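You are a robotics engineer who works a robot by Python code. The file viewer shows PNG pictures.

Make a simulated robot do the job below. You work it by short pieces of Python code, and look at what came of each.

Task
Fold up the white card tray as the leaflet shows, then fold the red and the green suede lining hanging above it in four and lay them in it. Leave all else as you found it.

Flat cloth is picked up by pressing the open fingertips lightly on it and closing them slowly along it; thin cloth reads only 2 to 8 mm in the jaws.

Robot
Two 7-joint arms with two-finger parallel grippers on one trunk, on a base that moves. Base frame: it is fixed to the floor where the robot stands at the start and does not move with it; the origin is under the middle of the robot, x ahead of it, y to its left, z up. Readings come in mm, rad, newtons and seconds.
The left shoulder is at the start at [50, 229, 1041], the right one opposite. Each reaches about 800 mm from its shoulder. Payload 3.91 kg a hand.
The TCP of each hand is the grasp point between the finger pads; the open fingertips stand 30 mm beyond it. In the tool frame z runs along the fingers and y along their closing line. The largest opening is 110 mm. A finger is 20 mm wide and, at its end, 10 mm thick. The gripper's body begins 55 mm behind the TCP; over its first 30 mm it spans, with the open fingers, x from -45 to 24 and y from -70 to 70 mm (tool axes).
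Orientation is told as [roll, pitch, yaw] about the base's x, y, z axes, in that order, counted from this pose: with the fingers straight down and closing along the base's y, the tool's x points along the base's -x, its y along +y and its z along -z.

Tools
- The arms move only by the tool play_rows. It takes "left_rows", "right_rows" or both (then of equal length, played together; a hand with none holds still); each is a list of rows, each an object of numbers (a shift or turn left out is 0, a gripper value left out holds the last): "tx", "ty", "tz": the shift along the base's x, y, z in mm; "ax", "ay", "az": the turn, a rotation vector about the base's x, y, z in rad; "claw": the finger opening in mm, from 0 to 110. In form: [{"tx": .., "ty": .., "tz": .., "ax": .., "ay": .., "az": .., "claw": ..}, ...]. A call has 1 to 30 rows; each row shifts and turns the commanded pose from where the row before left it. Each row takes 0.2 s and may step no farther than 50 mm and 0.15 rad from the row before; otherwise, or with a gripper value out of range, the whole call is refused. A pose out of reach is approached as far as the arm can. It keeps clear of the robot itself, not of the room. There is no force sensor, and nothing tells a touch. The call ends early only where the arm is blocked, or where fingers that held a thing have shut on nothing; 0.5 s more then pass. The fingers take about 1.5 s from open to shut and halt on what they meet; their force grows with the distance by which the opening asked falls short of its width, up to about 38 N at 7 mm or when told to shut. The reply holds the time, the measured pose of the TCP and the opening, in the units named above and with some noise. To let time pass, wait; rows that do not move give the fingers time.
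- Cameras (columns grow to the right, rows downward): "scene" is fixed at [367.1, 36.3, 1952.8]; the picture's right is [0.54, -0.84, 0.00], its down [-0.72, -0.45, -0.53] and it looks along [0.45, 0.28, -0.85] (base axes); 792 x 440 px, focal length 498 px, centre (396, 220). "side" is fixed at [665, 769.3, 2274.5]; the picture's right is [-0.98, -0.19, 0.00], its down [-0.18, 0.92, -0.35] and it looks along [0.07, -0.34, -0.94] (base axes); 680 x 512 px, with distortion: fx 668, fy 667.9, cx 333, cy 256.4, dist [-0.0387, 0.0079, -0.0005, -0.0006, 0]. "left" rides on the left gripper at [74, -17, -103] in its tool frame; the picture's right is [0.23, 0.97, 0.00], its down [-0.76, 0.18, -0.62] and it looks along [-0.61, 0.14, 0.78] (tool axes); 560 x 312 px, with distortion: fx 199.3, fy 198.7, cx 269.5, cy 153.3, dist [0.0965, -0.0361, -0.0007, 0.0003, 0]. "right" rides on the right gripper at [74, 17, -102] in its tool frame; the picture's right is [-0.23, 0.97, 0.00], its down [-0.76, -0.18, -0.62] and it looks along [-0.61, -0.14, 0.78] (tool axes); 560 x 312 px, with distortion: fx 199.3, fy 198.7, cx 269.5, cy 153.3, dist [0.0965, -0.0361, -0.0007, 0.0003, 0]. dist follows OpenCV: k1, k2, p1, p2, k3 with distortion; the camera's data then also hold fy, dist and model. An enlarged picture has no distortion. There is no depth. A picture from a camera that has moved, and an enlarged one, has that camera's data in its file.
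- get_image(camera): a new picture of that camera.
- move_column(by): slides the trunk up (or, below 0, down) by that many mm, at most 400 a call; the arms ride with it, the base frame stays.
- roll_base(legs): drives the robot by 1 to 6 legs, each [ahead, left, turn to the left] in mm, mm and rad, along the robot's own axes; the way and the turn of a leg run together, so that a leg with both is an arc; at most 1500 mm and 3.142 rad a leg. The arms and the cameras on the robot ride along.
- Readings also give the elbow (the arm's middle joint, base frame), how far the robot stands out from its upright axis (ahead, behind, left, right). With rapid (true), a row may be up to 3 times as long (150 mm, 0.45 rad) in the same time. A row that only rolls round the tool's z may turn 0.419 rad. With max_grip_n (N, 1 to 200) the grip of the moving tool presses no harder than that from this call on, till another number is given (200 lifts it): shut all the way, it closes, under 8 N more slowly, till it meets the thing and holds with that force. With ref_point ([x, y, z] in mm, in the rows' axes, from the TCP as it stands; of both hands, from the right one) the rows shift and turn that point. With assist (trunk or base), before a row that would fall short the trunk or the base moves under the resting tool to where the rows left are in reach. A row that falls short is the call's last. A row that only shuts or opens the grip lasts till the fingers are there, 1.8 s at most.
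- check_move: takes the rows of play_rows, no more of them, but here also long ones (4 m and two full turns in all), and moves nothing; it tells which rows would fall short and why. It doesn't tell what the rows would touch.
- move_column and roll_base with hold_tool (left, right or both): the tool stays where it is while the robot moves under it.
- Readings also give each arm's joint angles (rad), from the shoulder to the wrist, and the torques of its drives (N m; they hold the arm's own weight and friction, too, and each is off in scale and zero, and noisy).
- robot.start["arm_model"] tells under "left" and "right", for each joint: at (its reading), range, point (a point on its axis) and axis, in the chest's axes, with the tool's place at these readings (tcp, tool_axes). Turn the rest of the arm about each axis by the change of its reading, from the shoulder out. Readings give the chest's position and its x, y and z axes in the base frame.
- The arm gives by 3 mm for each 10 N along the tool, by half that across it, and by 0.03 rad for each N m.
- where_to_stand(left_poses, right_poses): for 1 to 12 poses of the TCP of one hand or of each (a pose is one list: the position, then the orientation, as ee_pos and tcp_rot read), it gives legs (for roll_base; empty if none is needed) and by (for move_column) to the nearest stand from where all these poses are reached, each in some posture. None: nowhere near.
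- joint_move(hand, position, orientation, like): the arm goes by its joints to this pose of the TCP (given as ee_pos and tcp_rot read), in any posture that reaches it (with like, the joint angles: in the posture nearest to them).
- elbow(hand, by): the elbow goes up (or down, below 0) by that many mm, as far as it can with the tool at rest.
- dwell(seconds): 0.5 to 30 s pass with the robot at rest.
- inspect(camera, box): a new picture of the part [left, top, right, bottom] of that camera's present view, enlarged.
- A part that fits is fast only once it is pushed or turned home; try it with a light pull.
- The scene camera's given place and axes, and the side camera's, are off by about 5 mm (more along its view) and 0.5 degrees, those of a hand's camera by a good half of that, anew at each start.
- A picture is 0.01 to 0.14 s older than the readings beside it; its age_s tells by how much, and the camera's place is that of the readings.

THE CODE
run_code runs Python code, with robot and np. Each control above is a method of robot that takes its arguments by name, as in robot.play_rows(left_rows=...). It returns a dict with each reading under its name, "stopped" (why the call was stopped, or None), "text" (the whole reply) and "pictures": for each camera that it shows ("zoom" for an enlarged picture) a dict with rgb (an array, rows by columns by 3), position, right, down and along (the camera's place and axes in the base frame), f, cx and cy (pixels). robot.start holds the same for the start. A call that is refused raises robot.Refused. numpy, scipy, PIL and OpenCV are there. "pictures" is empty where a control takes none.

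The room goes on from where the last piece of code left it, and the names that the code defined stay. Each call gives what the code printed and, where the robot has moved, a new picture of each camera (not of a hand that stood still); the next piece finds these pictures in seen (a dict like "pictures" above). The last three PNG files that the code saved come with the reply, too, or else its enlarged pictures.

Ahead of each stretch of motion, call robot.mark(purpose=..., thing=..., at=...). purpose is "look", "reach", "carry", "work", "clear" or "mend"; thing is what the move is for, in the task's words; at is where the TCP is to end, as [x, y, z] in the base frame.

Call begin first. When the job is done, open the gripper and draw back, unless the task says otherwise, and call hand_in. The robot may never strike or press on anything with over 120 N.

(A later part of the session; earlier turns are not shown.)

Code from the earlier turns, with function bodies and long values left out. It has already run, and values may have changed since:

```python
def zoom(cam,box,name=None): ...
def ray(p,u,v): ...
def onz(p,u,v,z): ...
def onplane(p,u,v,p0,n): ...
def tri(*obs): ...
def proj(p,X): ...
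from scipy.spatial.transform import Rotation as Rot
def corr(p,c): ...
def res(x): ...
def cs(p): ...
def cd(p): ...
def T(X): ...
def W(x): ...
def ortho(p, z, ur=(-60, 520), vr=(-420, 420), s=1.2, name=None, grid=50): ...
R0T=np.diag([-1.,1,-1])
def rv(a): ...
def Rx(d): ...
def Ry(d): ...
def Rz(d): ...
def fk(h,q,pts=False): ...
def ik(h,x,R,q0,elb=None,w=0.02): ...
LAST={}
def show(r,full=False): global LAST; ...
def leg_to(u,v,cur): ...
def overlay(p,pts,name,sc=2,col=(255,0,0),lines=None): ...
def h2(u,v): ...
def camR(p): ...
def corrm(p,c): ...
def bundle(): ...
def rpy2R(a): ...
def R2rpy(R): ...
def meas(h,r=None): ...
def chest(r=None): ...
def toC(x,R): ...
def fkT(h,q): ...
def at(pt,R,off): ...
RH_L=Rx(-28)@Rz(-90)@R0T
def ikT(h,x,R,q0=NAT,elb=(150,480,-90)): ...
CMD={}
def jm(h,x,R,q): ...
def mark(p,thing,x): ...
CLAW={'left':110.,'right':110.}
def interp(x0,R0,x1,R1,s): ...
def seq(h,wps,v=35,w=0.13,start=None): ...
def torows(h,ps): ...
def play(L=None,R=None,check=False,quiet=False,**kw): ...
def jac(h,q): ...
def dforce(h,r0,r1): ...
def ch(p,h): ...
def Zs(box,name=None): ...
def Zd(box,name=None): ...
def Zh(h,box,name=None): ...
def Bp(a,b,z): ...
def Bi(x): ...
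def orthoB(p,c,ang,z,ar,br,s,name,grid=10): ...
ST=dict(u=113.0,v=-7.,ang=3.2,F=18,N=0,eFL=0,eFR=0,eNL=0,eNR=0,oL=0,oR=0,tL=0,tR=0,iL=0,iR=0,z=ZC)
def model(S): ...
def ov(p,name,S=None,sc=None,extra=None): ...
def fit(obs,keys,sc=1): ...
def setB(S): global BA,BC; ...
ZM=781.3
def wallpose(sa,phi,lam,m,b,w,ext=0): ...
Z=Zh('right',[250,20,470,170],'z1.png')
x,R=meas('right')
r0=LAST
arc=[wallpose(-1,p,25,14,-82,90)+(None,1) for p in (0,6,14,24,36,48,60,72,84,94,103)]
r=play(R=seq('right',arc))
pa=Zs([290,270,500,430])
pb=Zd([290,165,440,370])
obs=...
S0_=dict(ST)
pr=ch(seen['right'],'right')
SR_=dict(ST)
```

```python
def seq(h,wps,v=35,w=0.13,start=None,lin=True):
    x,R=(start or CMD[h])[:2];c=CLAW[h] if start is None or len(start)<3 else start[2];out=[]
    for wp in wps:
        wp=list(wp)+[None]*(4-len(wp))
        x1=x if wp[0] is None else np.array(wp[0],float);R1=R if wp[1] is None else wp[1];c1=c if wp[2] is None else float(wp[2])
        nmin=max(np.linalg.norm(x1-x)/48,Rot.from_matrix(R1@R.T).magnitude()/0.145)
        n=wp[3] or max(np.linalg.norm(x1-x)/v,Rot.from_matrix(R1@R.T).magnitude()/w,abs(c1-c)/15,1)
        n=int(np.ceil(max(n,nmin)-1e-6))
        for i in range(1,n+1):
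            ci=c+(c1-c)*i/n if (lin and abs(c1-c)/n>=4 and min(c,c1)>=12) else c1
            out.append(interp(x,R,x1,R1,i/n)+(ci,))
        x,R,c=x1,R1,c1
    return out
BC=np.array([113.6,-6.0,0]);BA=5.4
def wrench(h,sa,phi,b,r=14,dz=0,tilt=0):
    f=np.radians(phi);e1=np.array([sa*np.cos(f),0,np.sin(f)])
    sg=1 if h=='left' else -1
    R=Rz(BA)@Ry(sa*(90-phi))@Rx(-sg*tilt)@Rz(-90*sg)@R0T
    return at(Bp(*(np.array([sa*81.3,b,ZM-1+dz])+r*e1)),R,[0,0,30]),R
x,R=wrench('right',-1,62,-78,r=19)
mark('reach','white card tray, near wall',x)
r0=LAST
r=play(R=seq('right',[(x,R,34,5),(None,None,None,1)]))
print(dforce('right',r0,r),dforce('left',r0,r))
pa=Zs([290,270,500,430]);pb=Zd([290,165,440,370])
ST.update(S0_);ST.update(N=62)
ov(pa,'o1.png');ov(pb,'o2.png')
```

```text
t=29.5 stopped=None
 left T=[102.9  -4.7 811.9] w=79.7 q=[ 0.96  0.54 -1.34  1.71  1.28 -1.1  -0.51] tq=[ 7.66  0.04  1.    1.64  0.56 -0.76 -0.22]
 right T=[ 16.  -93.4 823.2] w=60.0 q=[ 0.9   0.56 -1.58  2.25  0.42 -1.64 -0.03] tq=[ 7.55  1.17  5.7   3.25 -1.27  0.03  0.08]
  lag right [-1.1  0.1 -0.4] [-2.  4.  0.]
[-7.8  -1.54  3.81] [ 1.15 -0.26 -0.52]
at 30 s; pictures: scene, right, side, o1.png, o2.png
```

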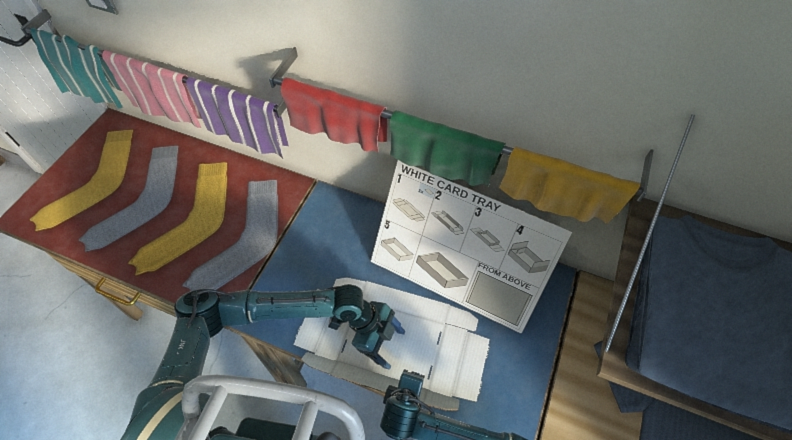

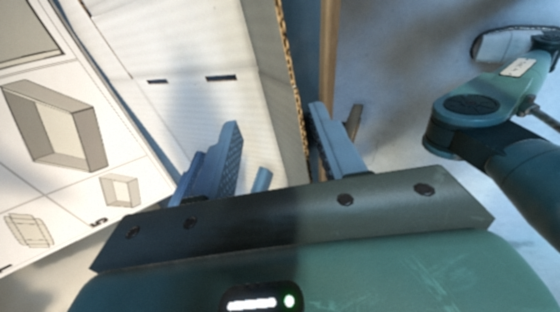

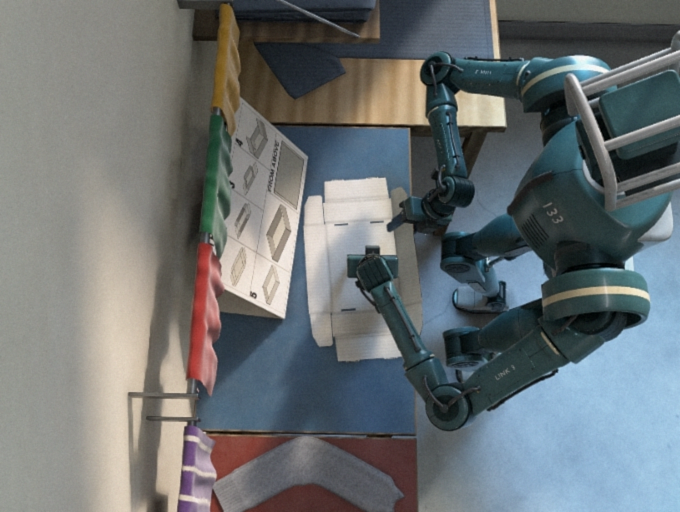

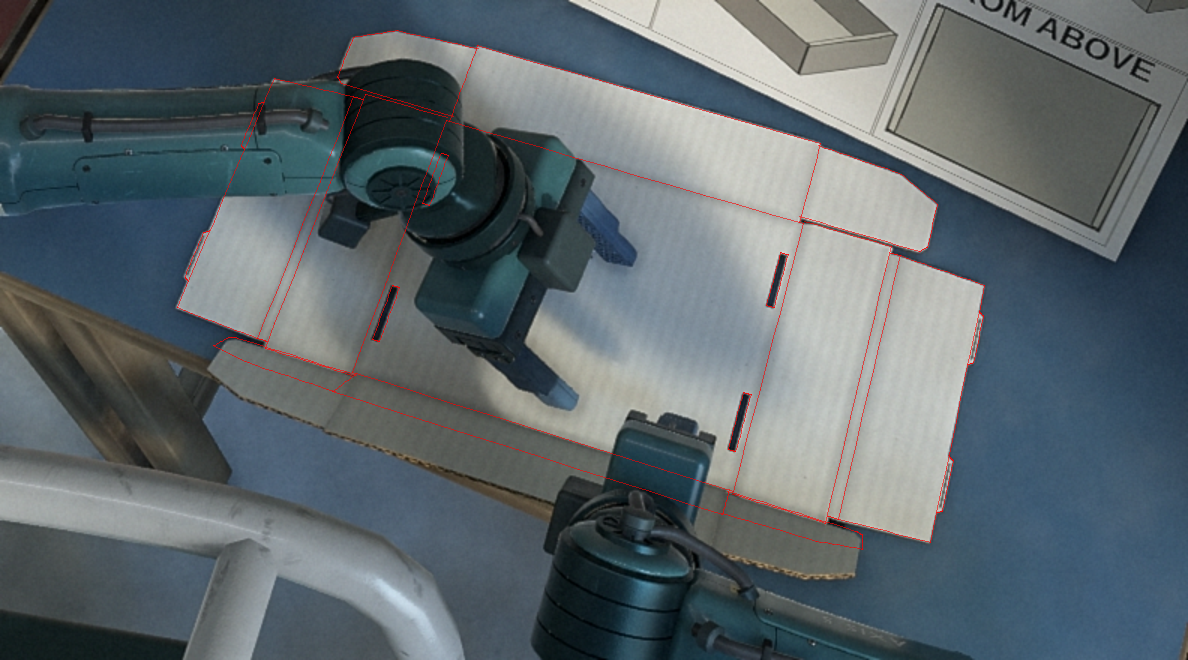

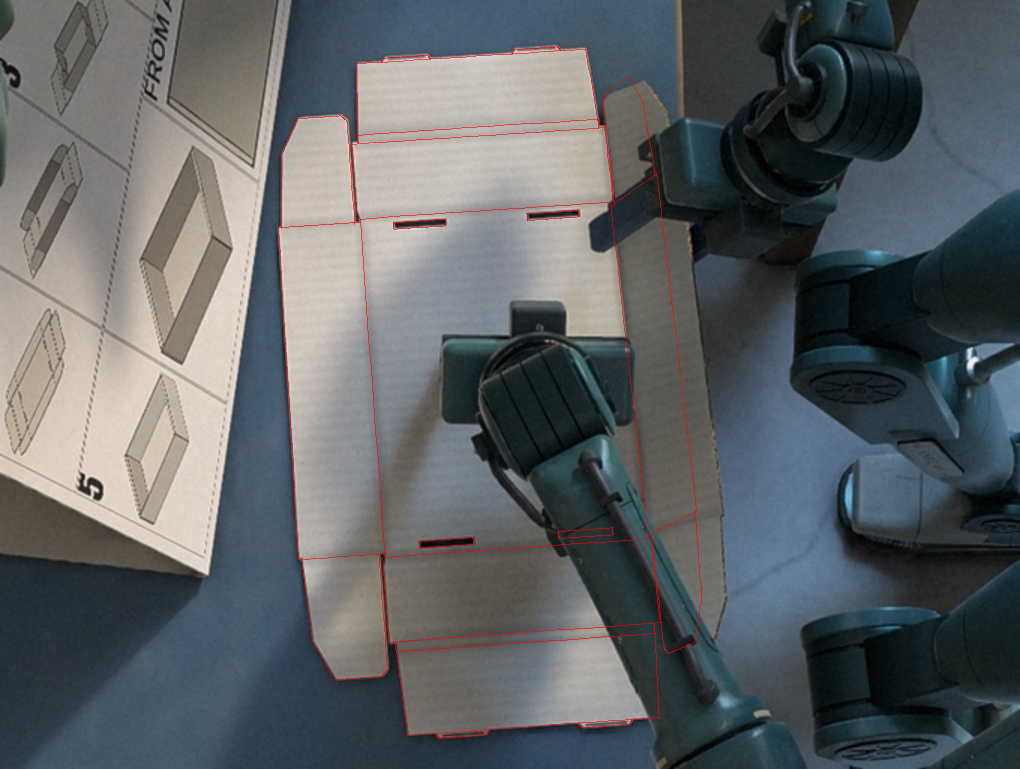

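```python
fit([(pa,1.5,'wLN',324,431),(pa,1.5,'eLN3',209,371),(pb,1.5,'wLN',722,515),(pb,1.5,'eRN3',646,82)],['N'])
r=robot.get_image(camera='right');print(r.keys());print(r['text'])
pr=ch(r['pictures']['right'],'right');S=dict(SR_);S['N']=ST['N'];S.update(u=113.6,v=-6,z=781);ov(pr,'o1.png',S)
Zh('right',[230,40,410,190],'z1.png');Zh('left',[0,0,300,170],'z2.png')
```

```text
{'N': 36.9} rms 0.46
dict_keys(['stopped', 'text', 'taken', 'pictures'])
taken
at 31 s; pictures: o1.png, z1.png, z2.png
```

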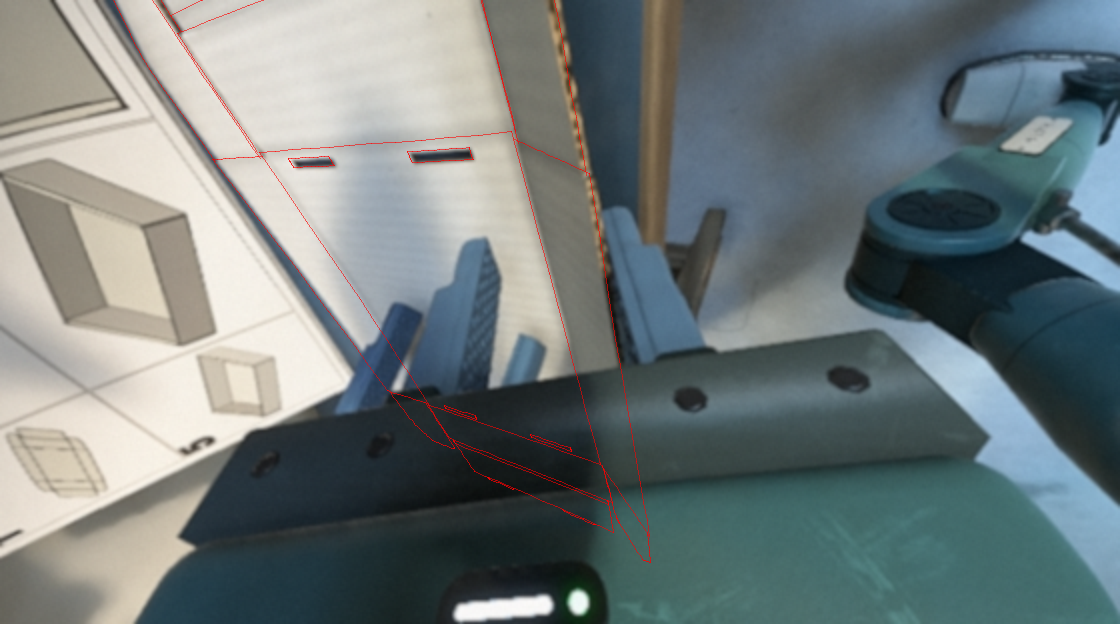

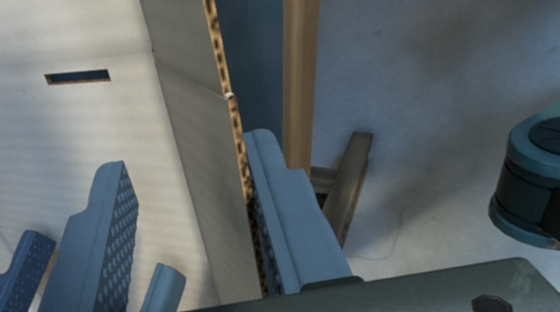

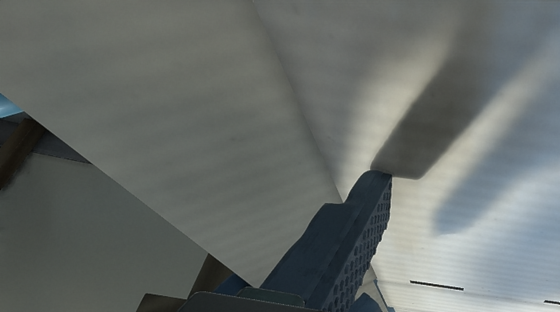

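```python
arc=[wrench('right',-1,68,-78,r=17)+(24,1),wrench('right',-1,75,-78,r=15)+(12,1),wrench('right',-1,81,-78,r=13)+(2,1),wrench('right',-1,86,-78,r=12)+(2,2),wrench('right',-1,90,-78,r=12)+(2,2)]
Rp=seq('right',arc)
over=[wrench('right',-1,p,-78,r=12)+(None,1) for p in (98,106,114,122,130,136)]
play(R=seq('right',arc+over),check=True)
mark('work','white card tray, near wall',arc[-1][0])
Lp=seq('left',[(CMD['left'][0]+[0,0,-5],None,None,1)])
r0=LAST
r=play(Lp,Rp,max_grip_n=200)
print(dforce('right',r0,r),dforce('left',r0,r))
pa=Zs([290,270,500,430]);pb=Zd([290,165,440,370])
ST.update(S0_);ST.update(N=90)
ov(pa,'o1.png');ov(pb,'o2.png')
```

```text
every row is in reach
t=32.4 stopped=None
 left T=[102.8  -4.6 811.7] w=79.7 q=[ 0.96  0.54 -1.34  1.7   1.28 -1.1  -0.52] tq=[ 4.77  0.17 -1.31  0.4   0.01 -1.05 -0.25]
 right T=[ 41.9 -90.8 827.6] w=2.2 q=[ 0.98  0.49 -1.37  1.94  1.04 -1.66 -0.29] tq=[ 6.15  1.24  2.16  1.38  0.99 -0.27  0.05]
  lag left [ 2.8  0.2 10.5] [-8. -0.  5.]
  lag right [1.9 0.5 5.3] [  6. -15.   0.]
[-9.32 -0.77 -2.56] [ 1.69 -2.01 -8.86]
at 32 s; pictures: scene, right, side, o1.png, o2.png
```

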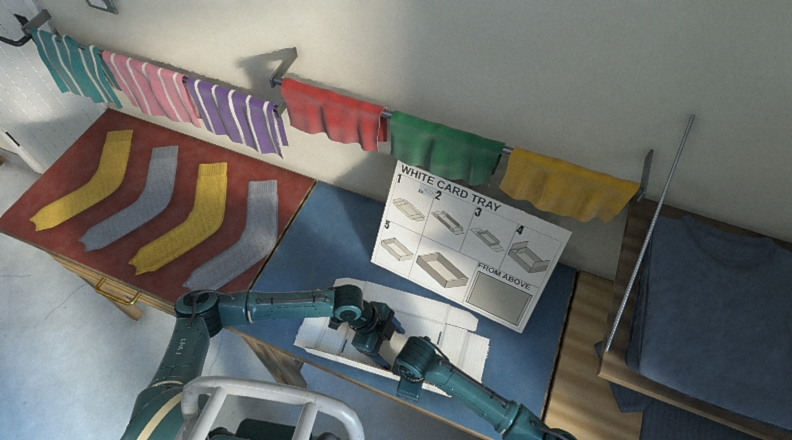

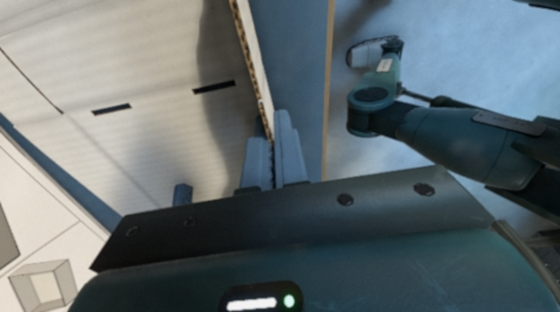

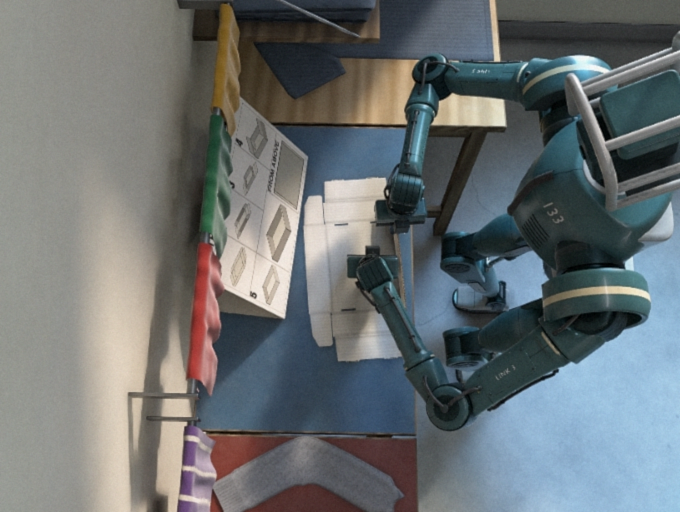

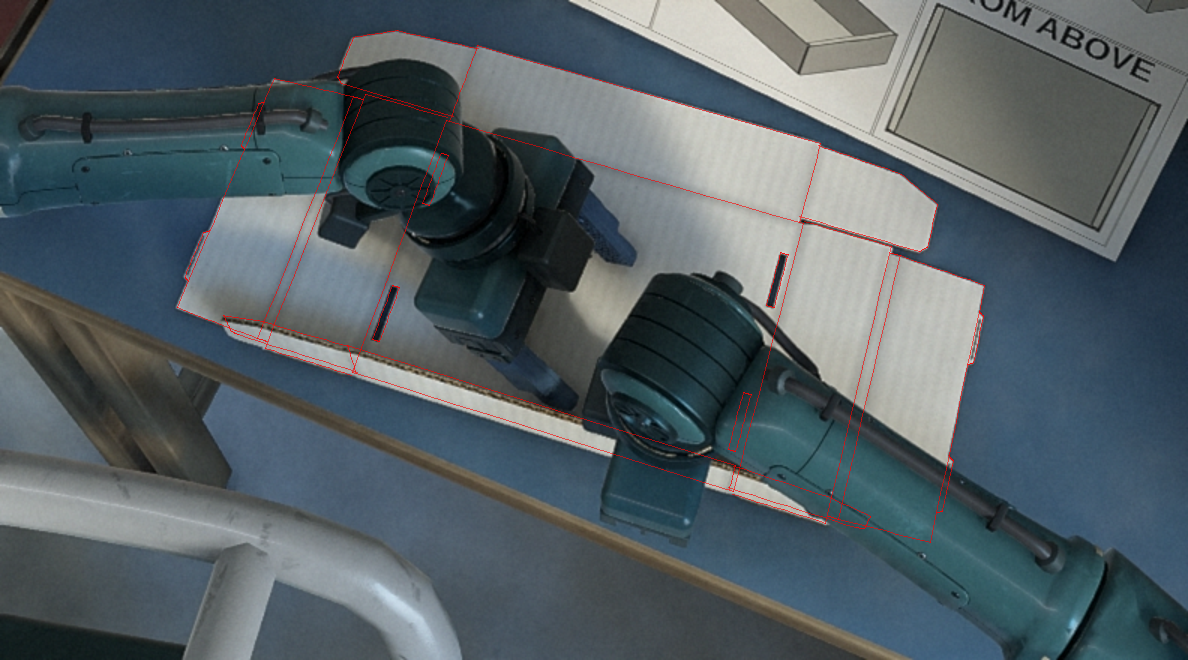

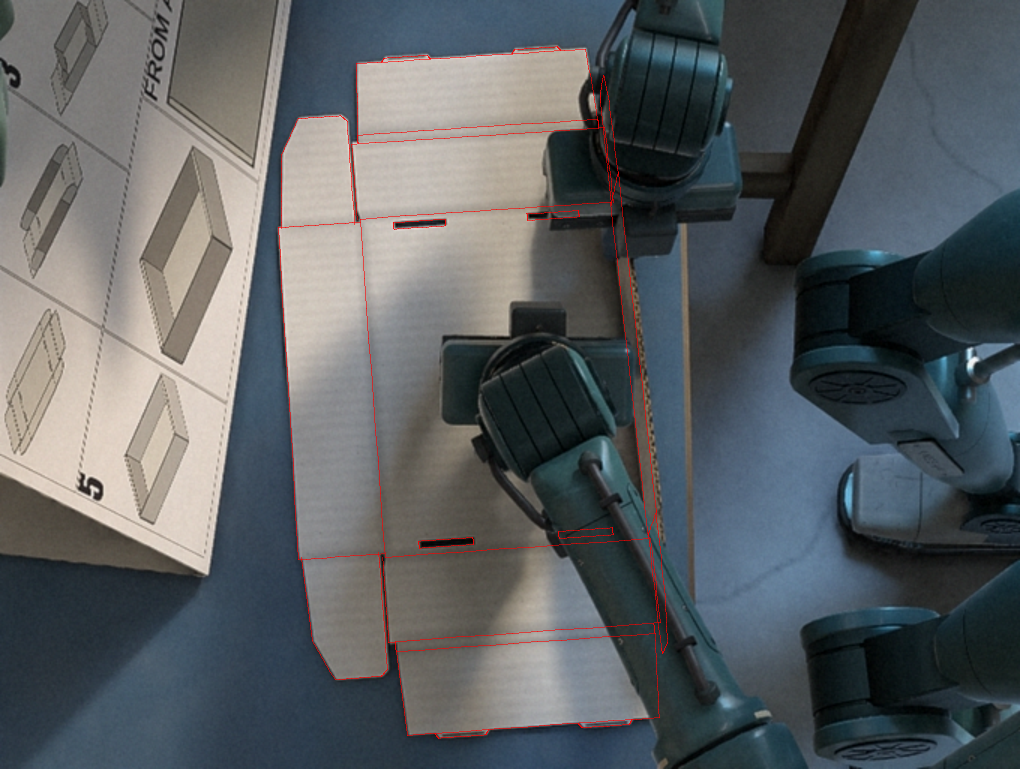

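```python
BC=np.array([114.6,-6.0,0])
xl=CMD['left'][0]
Lp=seq('left',[(xl+[8,6,35],None,None,1),(np.array([165,75,865.]),None,None,4)])
over=[wrench('right',-1,90,-78,r=15.5)+(None,2)]+[wrench('right',-1,p,-78,r=15.5)+(None,1) for p in (97,105,113,121,129,136,140)]
mark('work','white card tray, near wall',over[-1][0])
r0=LAST
r=play(Lp,seq('right',over))
pa=Zs([290,270,500,430]);pb=Zd([290,165,440,370])
ST.update(N=138)
ov(pa,'o1.png');ov(pb,'o2.png')
```

```text
t=34.6 stopped=None
 left T=[165.3  75.6 865.9] w=79.9 q=[ 1.06  0.65 -1.22  1.58  1.51 -1.24 -0.77] tq=[14.15  0.85  5.78  1.22  0.36  0.24 -0.15]
 right T=[ 77.2 -87.2 811.8] w=2.2 q=[ 1.16  0.12 -1.57  0.89  1.85 -1.93 -0.83] tq=[ 9.92 -0.7   3.65  0.62  0.06 -0.13  0.06]
  lag left [0.3 0.6 0.9] [-3.  3.  3.]
  lag right [1.5 0.8 2.3] [ 10. -11.  -2.]
at 35 s; pictures: scene, right, left, side, o1.png, o2.png
```

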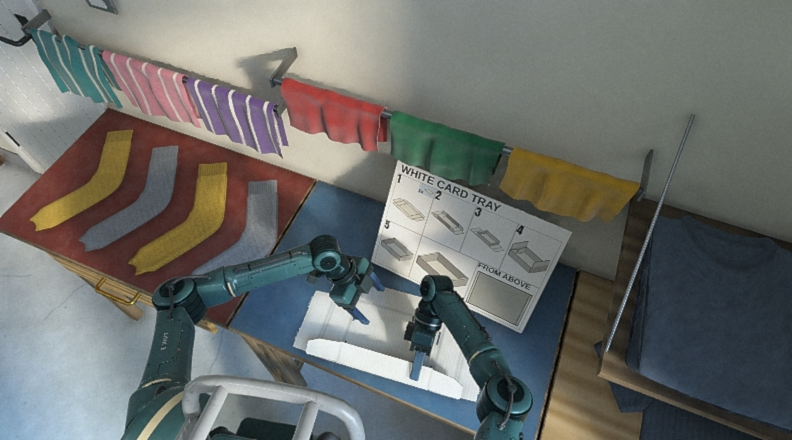

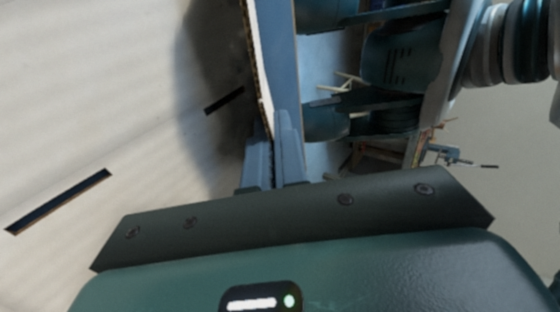

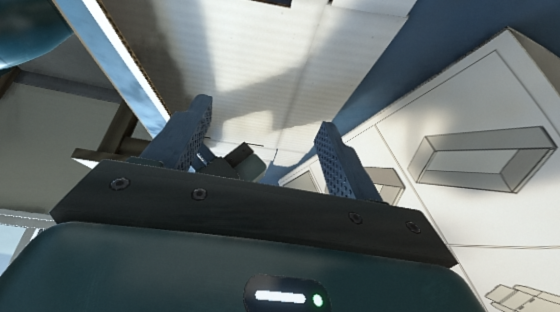

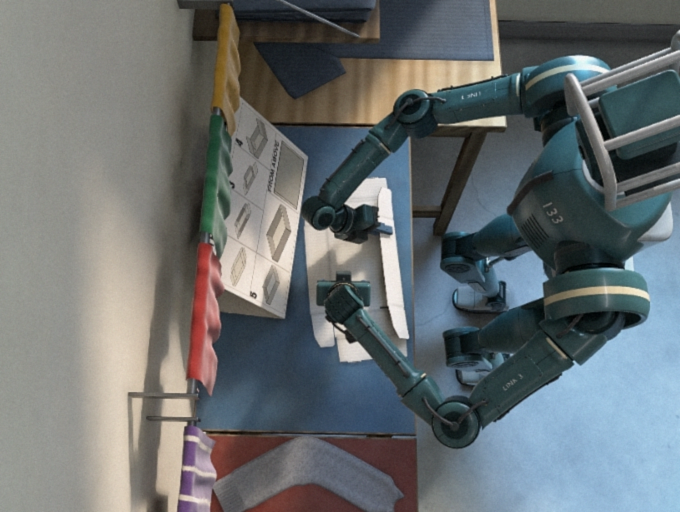

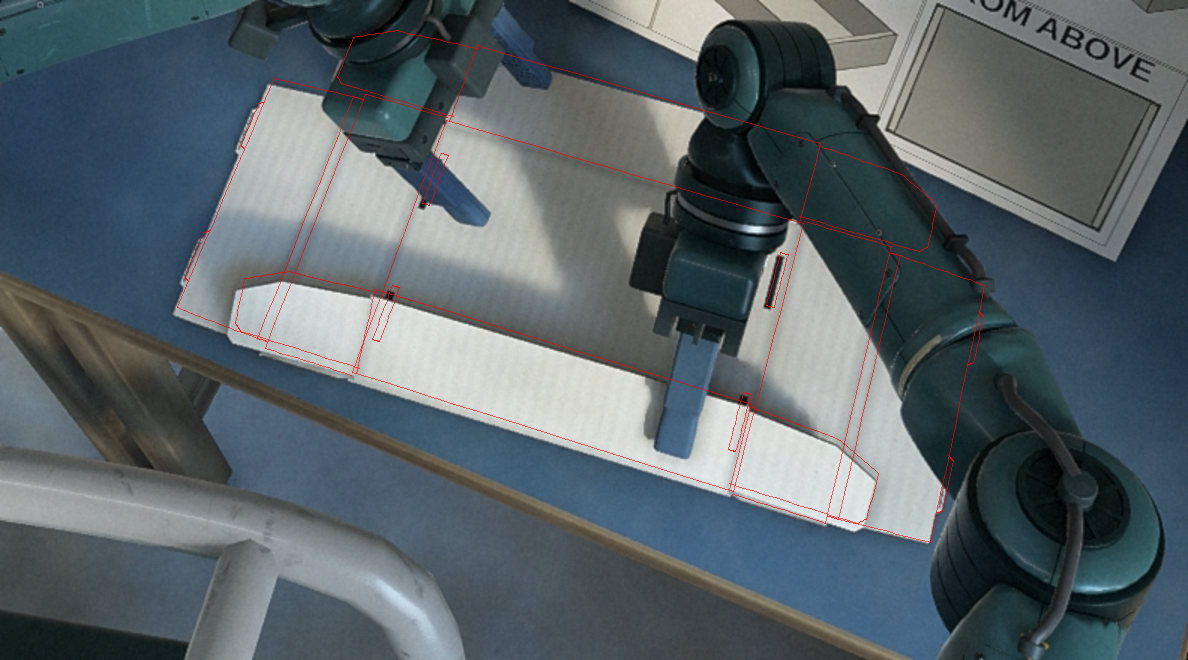

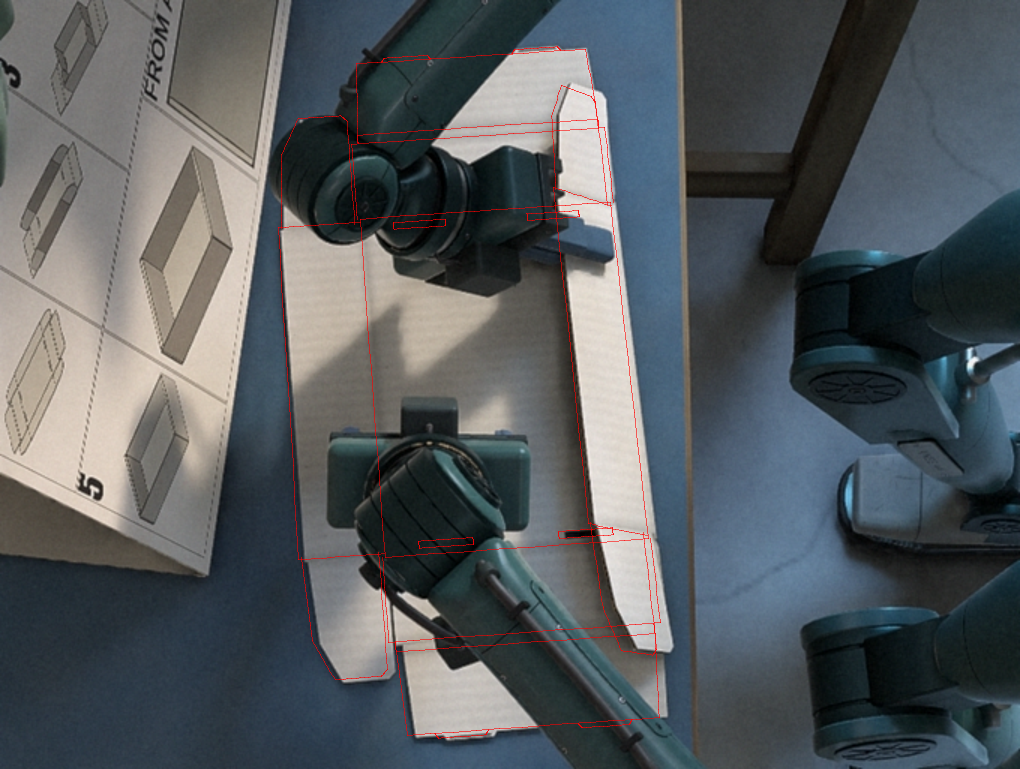

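```python
back=[wrench('right',-1,p,-78,r=16.5)+(None,1) for p in (134,126,118,110,102,94,86,80)]
mark('work','white card tray, near wall',back[-1][0])
r=play(R=seq('right',back))
pa=Zs([290,270,500,430]);pb=Zd([290,165,440,370])
ST.update(N=80)
ov(pa,'o1.png');ov(pb,'o2.png');Zh('left',[150,0,560,230],'z1.png')
```

```text
t=37.3 stopped=None
 left T=[165.7  75.6 865.6] w=79.9 q=[ 1.06  0.65 -1.22  1.58  1.51 -1.24 -0.77] tq=[14.86  1.32  5.87  1.51  0.35  0.17 -0.11]
 right T=[ 34.1 -90.8 827.8] w=2.2 q=[ 1.28  0.52 -1.76  2.08  1.01 -1.4  -0.02] tq=[ 8.28  1.41  5.66  1.14  0.22 -0.29 -0.01]
  lag right [1.1 1.2 1.7] [ 3. -3.  0.]
at 37 s; pictures: scene, right, side, o1.png, o2.png, z1.png
```

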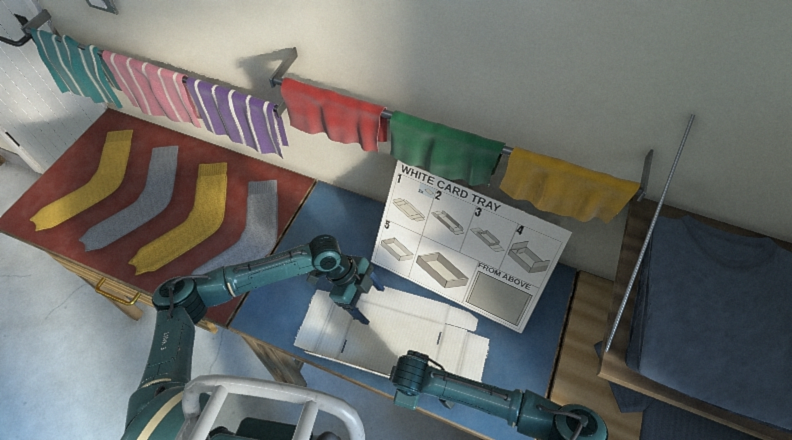

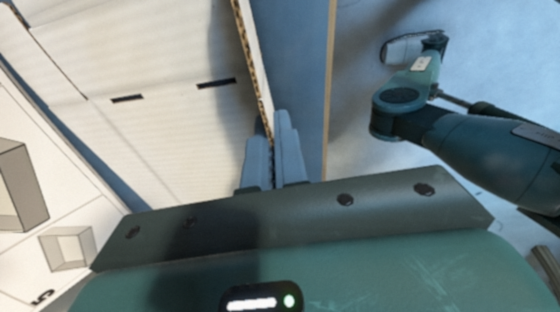

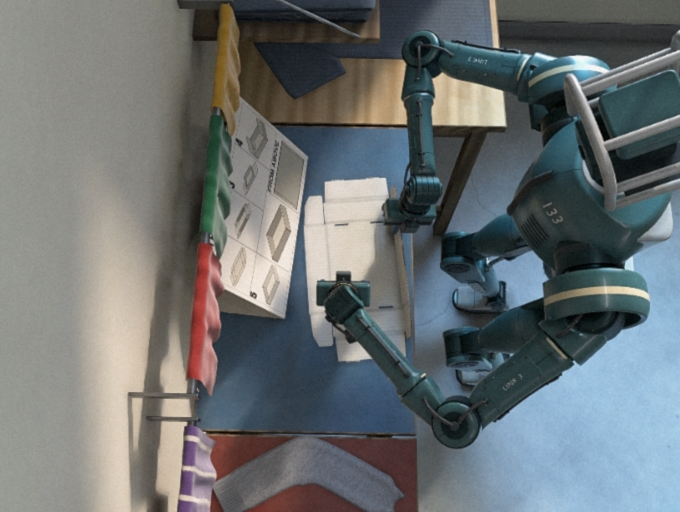

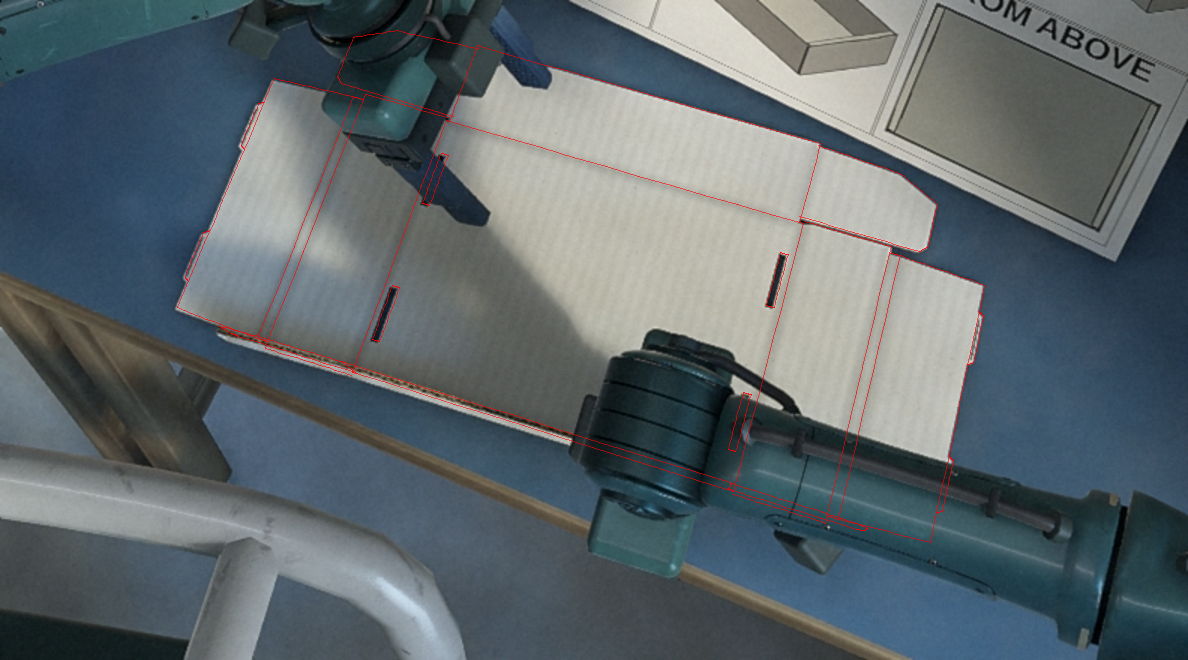

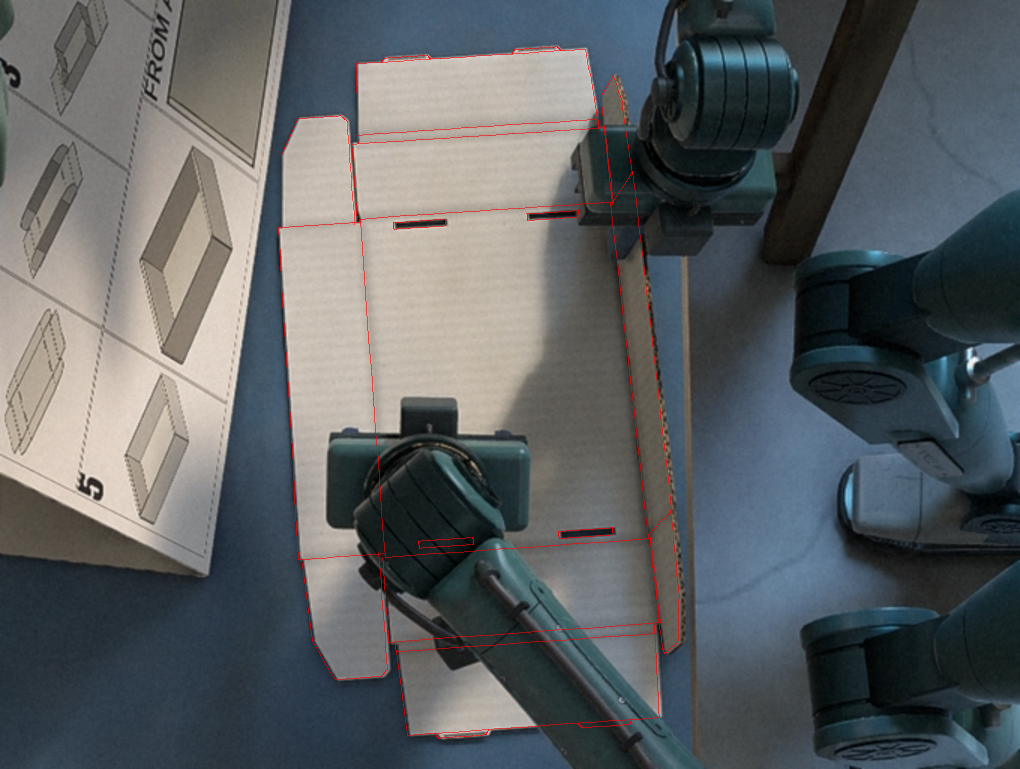

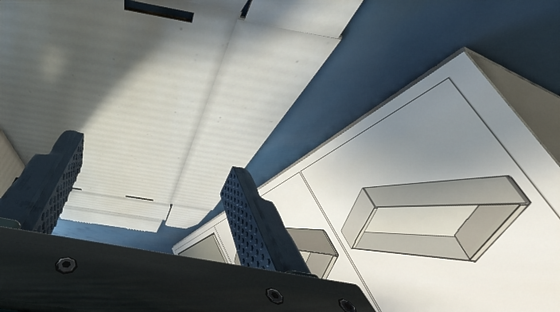

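```python
back=[wrench('right',-1,p,-78,r=17)+(None,1) for p in (73,66,60)]
mark('work','white card tray',back[-1][0])
r=play(R=seq('right',back))
pa=Zs([290,270,500,430]);pb=Zd([290,165,440,370])
ST.update(N=60)
ov(pa,'o1.png');ov(pb,'o2.png');Zh('left',[150,0,560,230],'z1.png')
```

```text
t=38.3 stopped=None
 left T=[165.6  75.8 865.5] w=79.9 q=[ 1.06  0.65 -1.22  1.58  1.51 -1.24 -0.77] tq=[15.01  1.42  5.96  1.68  0.38  0.14 -0.11]
 right T=[ 17.5 -93.1 821.8] w=2.2 q=[ 1.23  0.51 -1.92  2.26  0.49 -1.5   0.26] tq=[ 7.79  2.19  5.11  2.43 -0.37 -0.04  0.08]
  lag right [-0.1  0.4  0.8] [ 0. -1.  3.]
at 38 s; pictures: scene, right, side, o1.png, o2.png, z1.png
```

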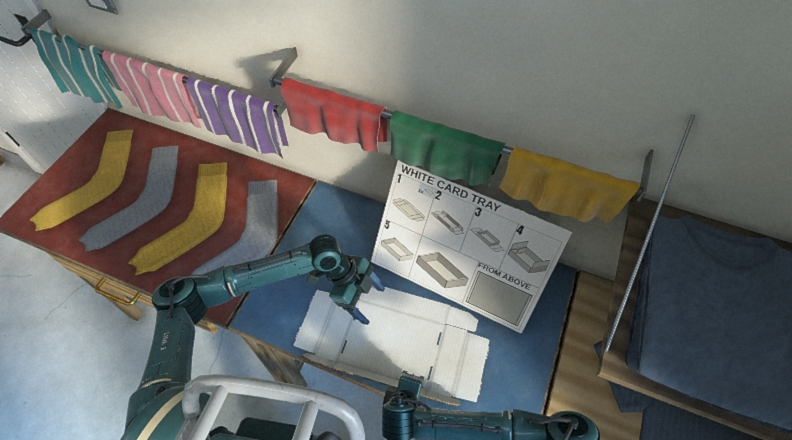

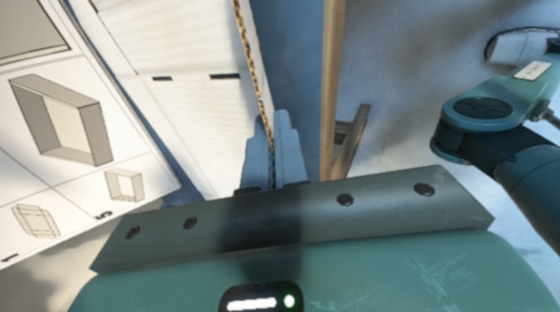

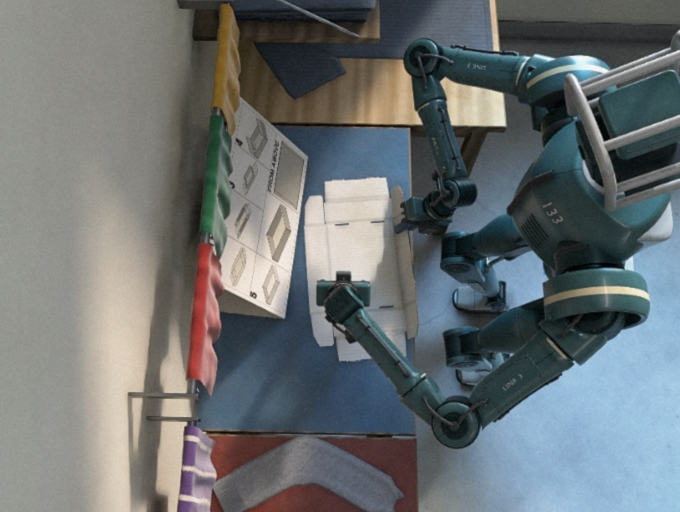

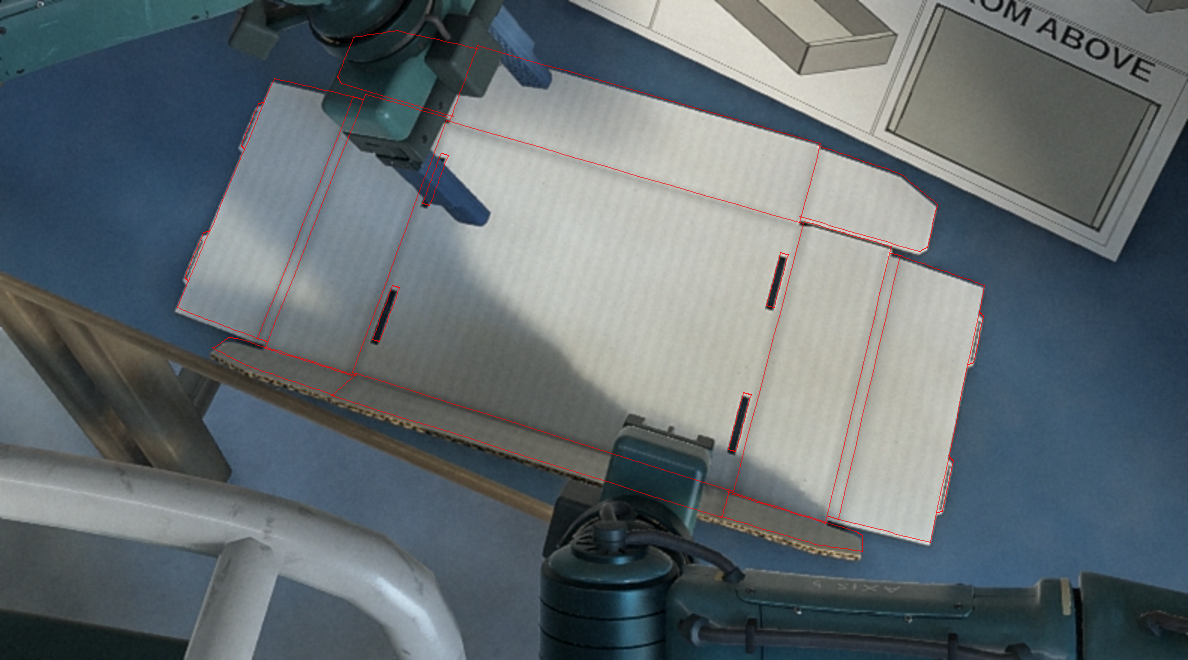

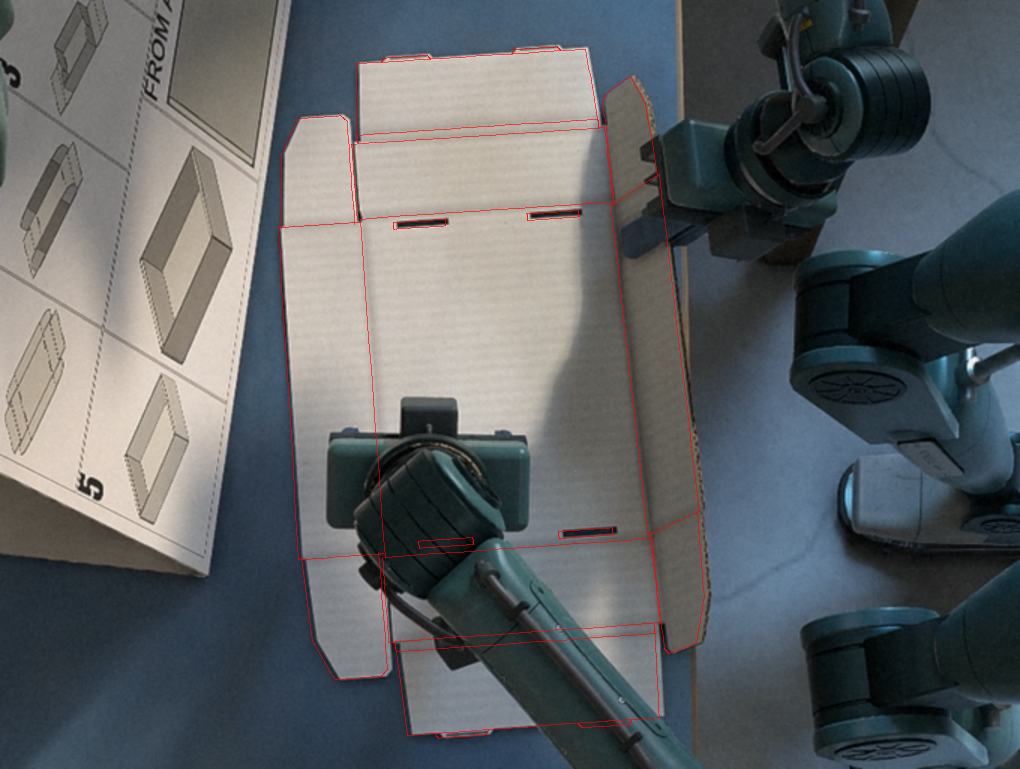

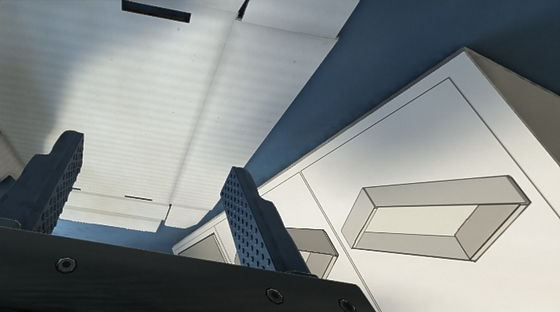

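```python
fit([(pa,1.5,'sLN',383,315),(pa,1.5,'iRF',983,288),(pa,1.5,'iLN',176,311),(pa,1.5,'iRN',932,545),(pb,1.5,'sRF',422,222),(pb,1.5,'iLF',411,735),(pb,1.5,'iRN',588,46)],['u','v','ang'])
fit([(pb,1.5,'wLN',700,516),(pb,1.5,'eRN3',634,76),(pa,1.5,'eRN3',861,555),(pa,1.5,'eLN3',212,354)],['N'])
x,R=wrench('right',-1,60,-78,r=24)
mark('clear','white card tray, near wall',x)
r=play(R=seq('right',[(None,None,36,2),(x,R,None,1)],lin=False))
pa=Zs([290,270,500,430]);pb=Zd([290,165,440,370])
ov(pa,'o1.png');ov(pb,'o2.png')
```

```text
{'u': 116.2, 'v': -5.9, 'ang': 5.5} rms 0.87
{'N': 59.5} rms 1.54
t=39.7 stopped=None
 left T=[165.8  75.7 865.5] w=79.9 q=[ 1.06  0.65 -1.22  1.58  1.51 -1.24 -0.77] tq=[14.42  1.31  5.9   1.48  0.38  0.19 -0.13]
 right T=[ 14.4 -93.2 826.6] w=36.0 q=[ 1.24  0.51 -1.92  2.28  0.5  -1.52  0.26] tq=[ 8.44  0.8   5.64  2.64 -0.38 -0.39  0.04]
  lag right [ 0.3  0.7 -0.5] [-0.  1.  3.]
at 40 s; pictures: scene, right, side, o1.png, o2.png
```

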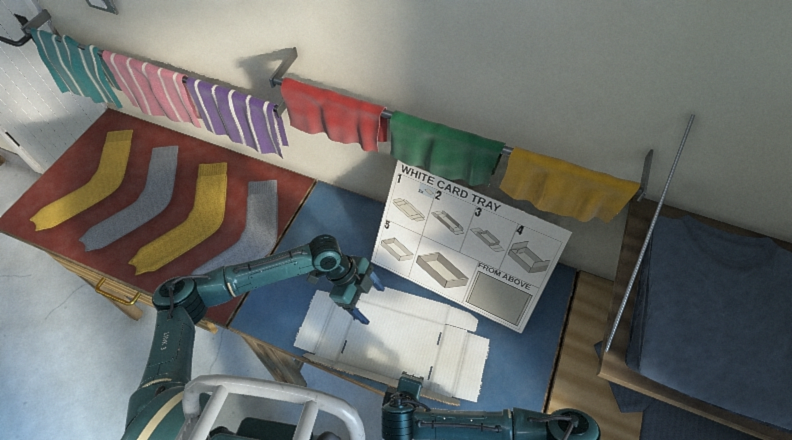

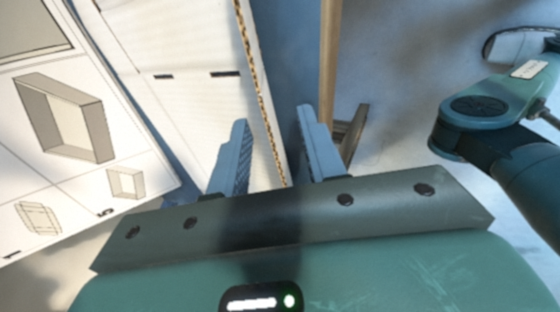

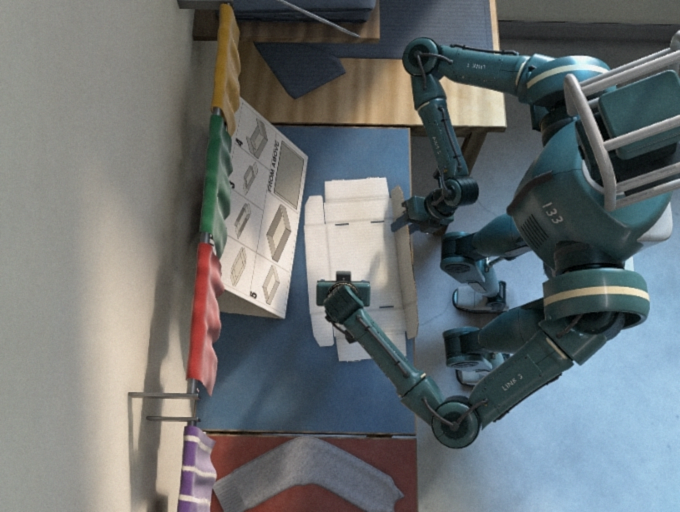

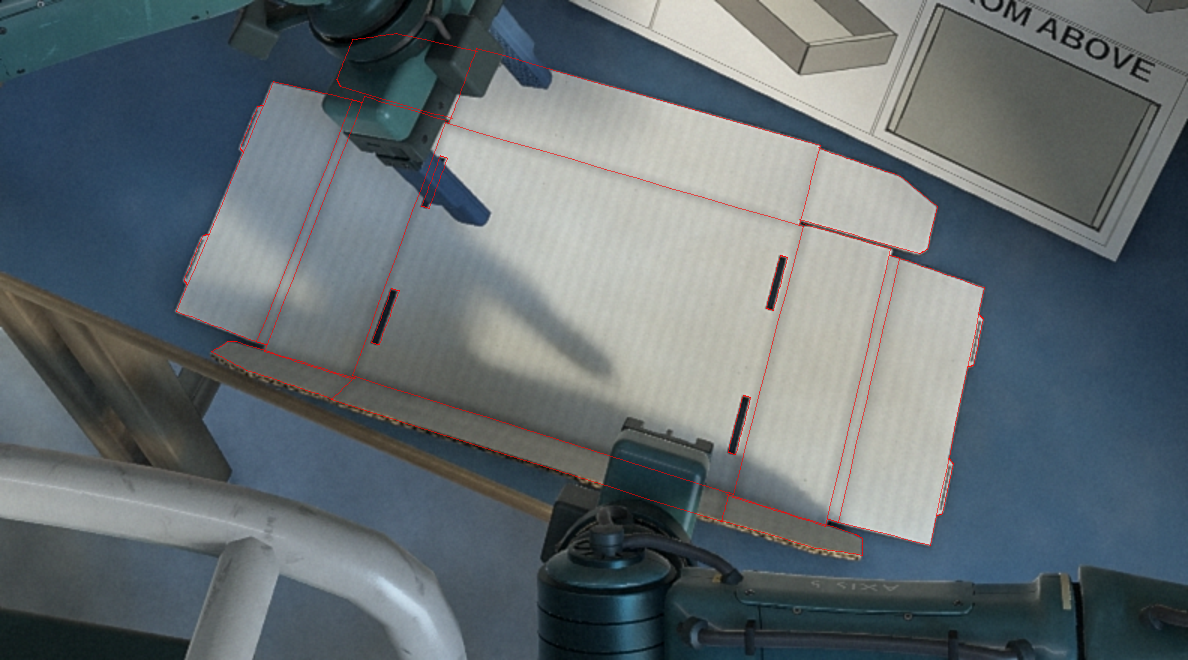

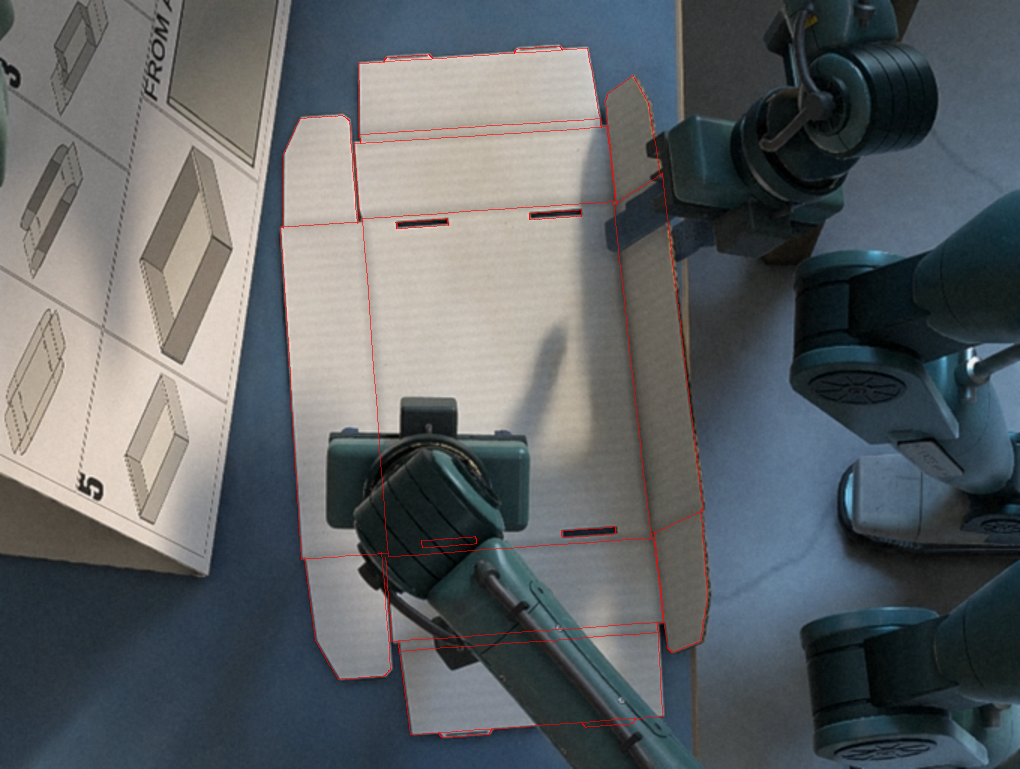

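```python
BC=np.array([114.0,-6.0,0]);BA=5.4
g=wrench('right',-1,60,-78,r=18)
wps=[g+(14,1),g+(1,2),(None,None,None,1)]+[wrench('right',-1,p,-78,r=18,dz=dz)+(None,1) for p,dz in((68,1),(76,2))]
BC=np.array([42.,-30.,0]);BA=0
e=wrench('right',-1,78,-78,r=18,dz=2)
wps+=[e+(None,6),wrench('right',-1,80,-78,r=18,dz=0)+(None,1)]
Rp=seq('right',wps,lin=False)
xh=at(Bp(35,15,780.8),RH_L,[10,0,30])
Lp=seq('left',[(None,None,None,6),(xh+[0,12,35],None,50,6),(xh+[0,0,8],None,None,2),(xh+[0,0,-10],None,None,2)])
print(len(Lp),len(Rp))
r=play(Lp,Rp,check=True)
if 'every row' in r['text']:
    mark('carry','white card tray',e[0])
    r=play(Lp,Rp)
    ST.update(u=45,v=-29,ang=0,N=80)
    pa=Zs([280,290,490,440]);pb=Zd([315,160,465,365])
    ov(pa,'o1.png');ov(pb,'o2.png')
```

```text
16 13
every row is in reach
t=43.7 stopped=None
 left T=[ 76.9  -9.6 811.5] w=50.4 q=[ 0.94  0.56 -1.36  1.8   1.23 -1.1  -0.44] tq=[ 6.87  2.04  0.68 -1.95 -1.09 -0.36 -0.28]
 right T=[ -47.6 -107.1  827.8] w=2.2 q=[ 1.22  0.55 -1.82  2.33  0.88 -1.52  0.29] tq=[ 7.36  0.46  5.6   4.39  0.15 -0.02  0.08]
  lag left [-0.1  0.2  9.5] [-5. -2. -2.]
  lag right [-0.   0.9  0.2] [ 2. -3.  0.]
at 44 s; pictures: scene, right, left, side, o1.png, o2.png
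```

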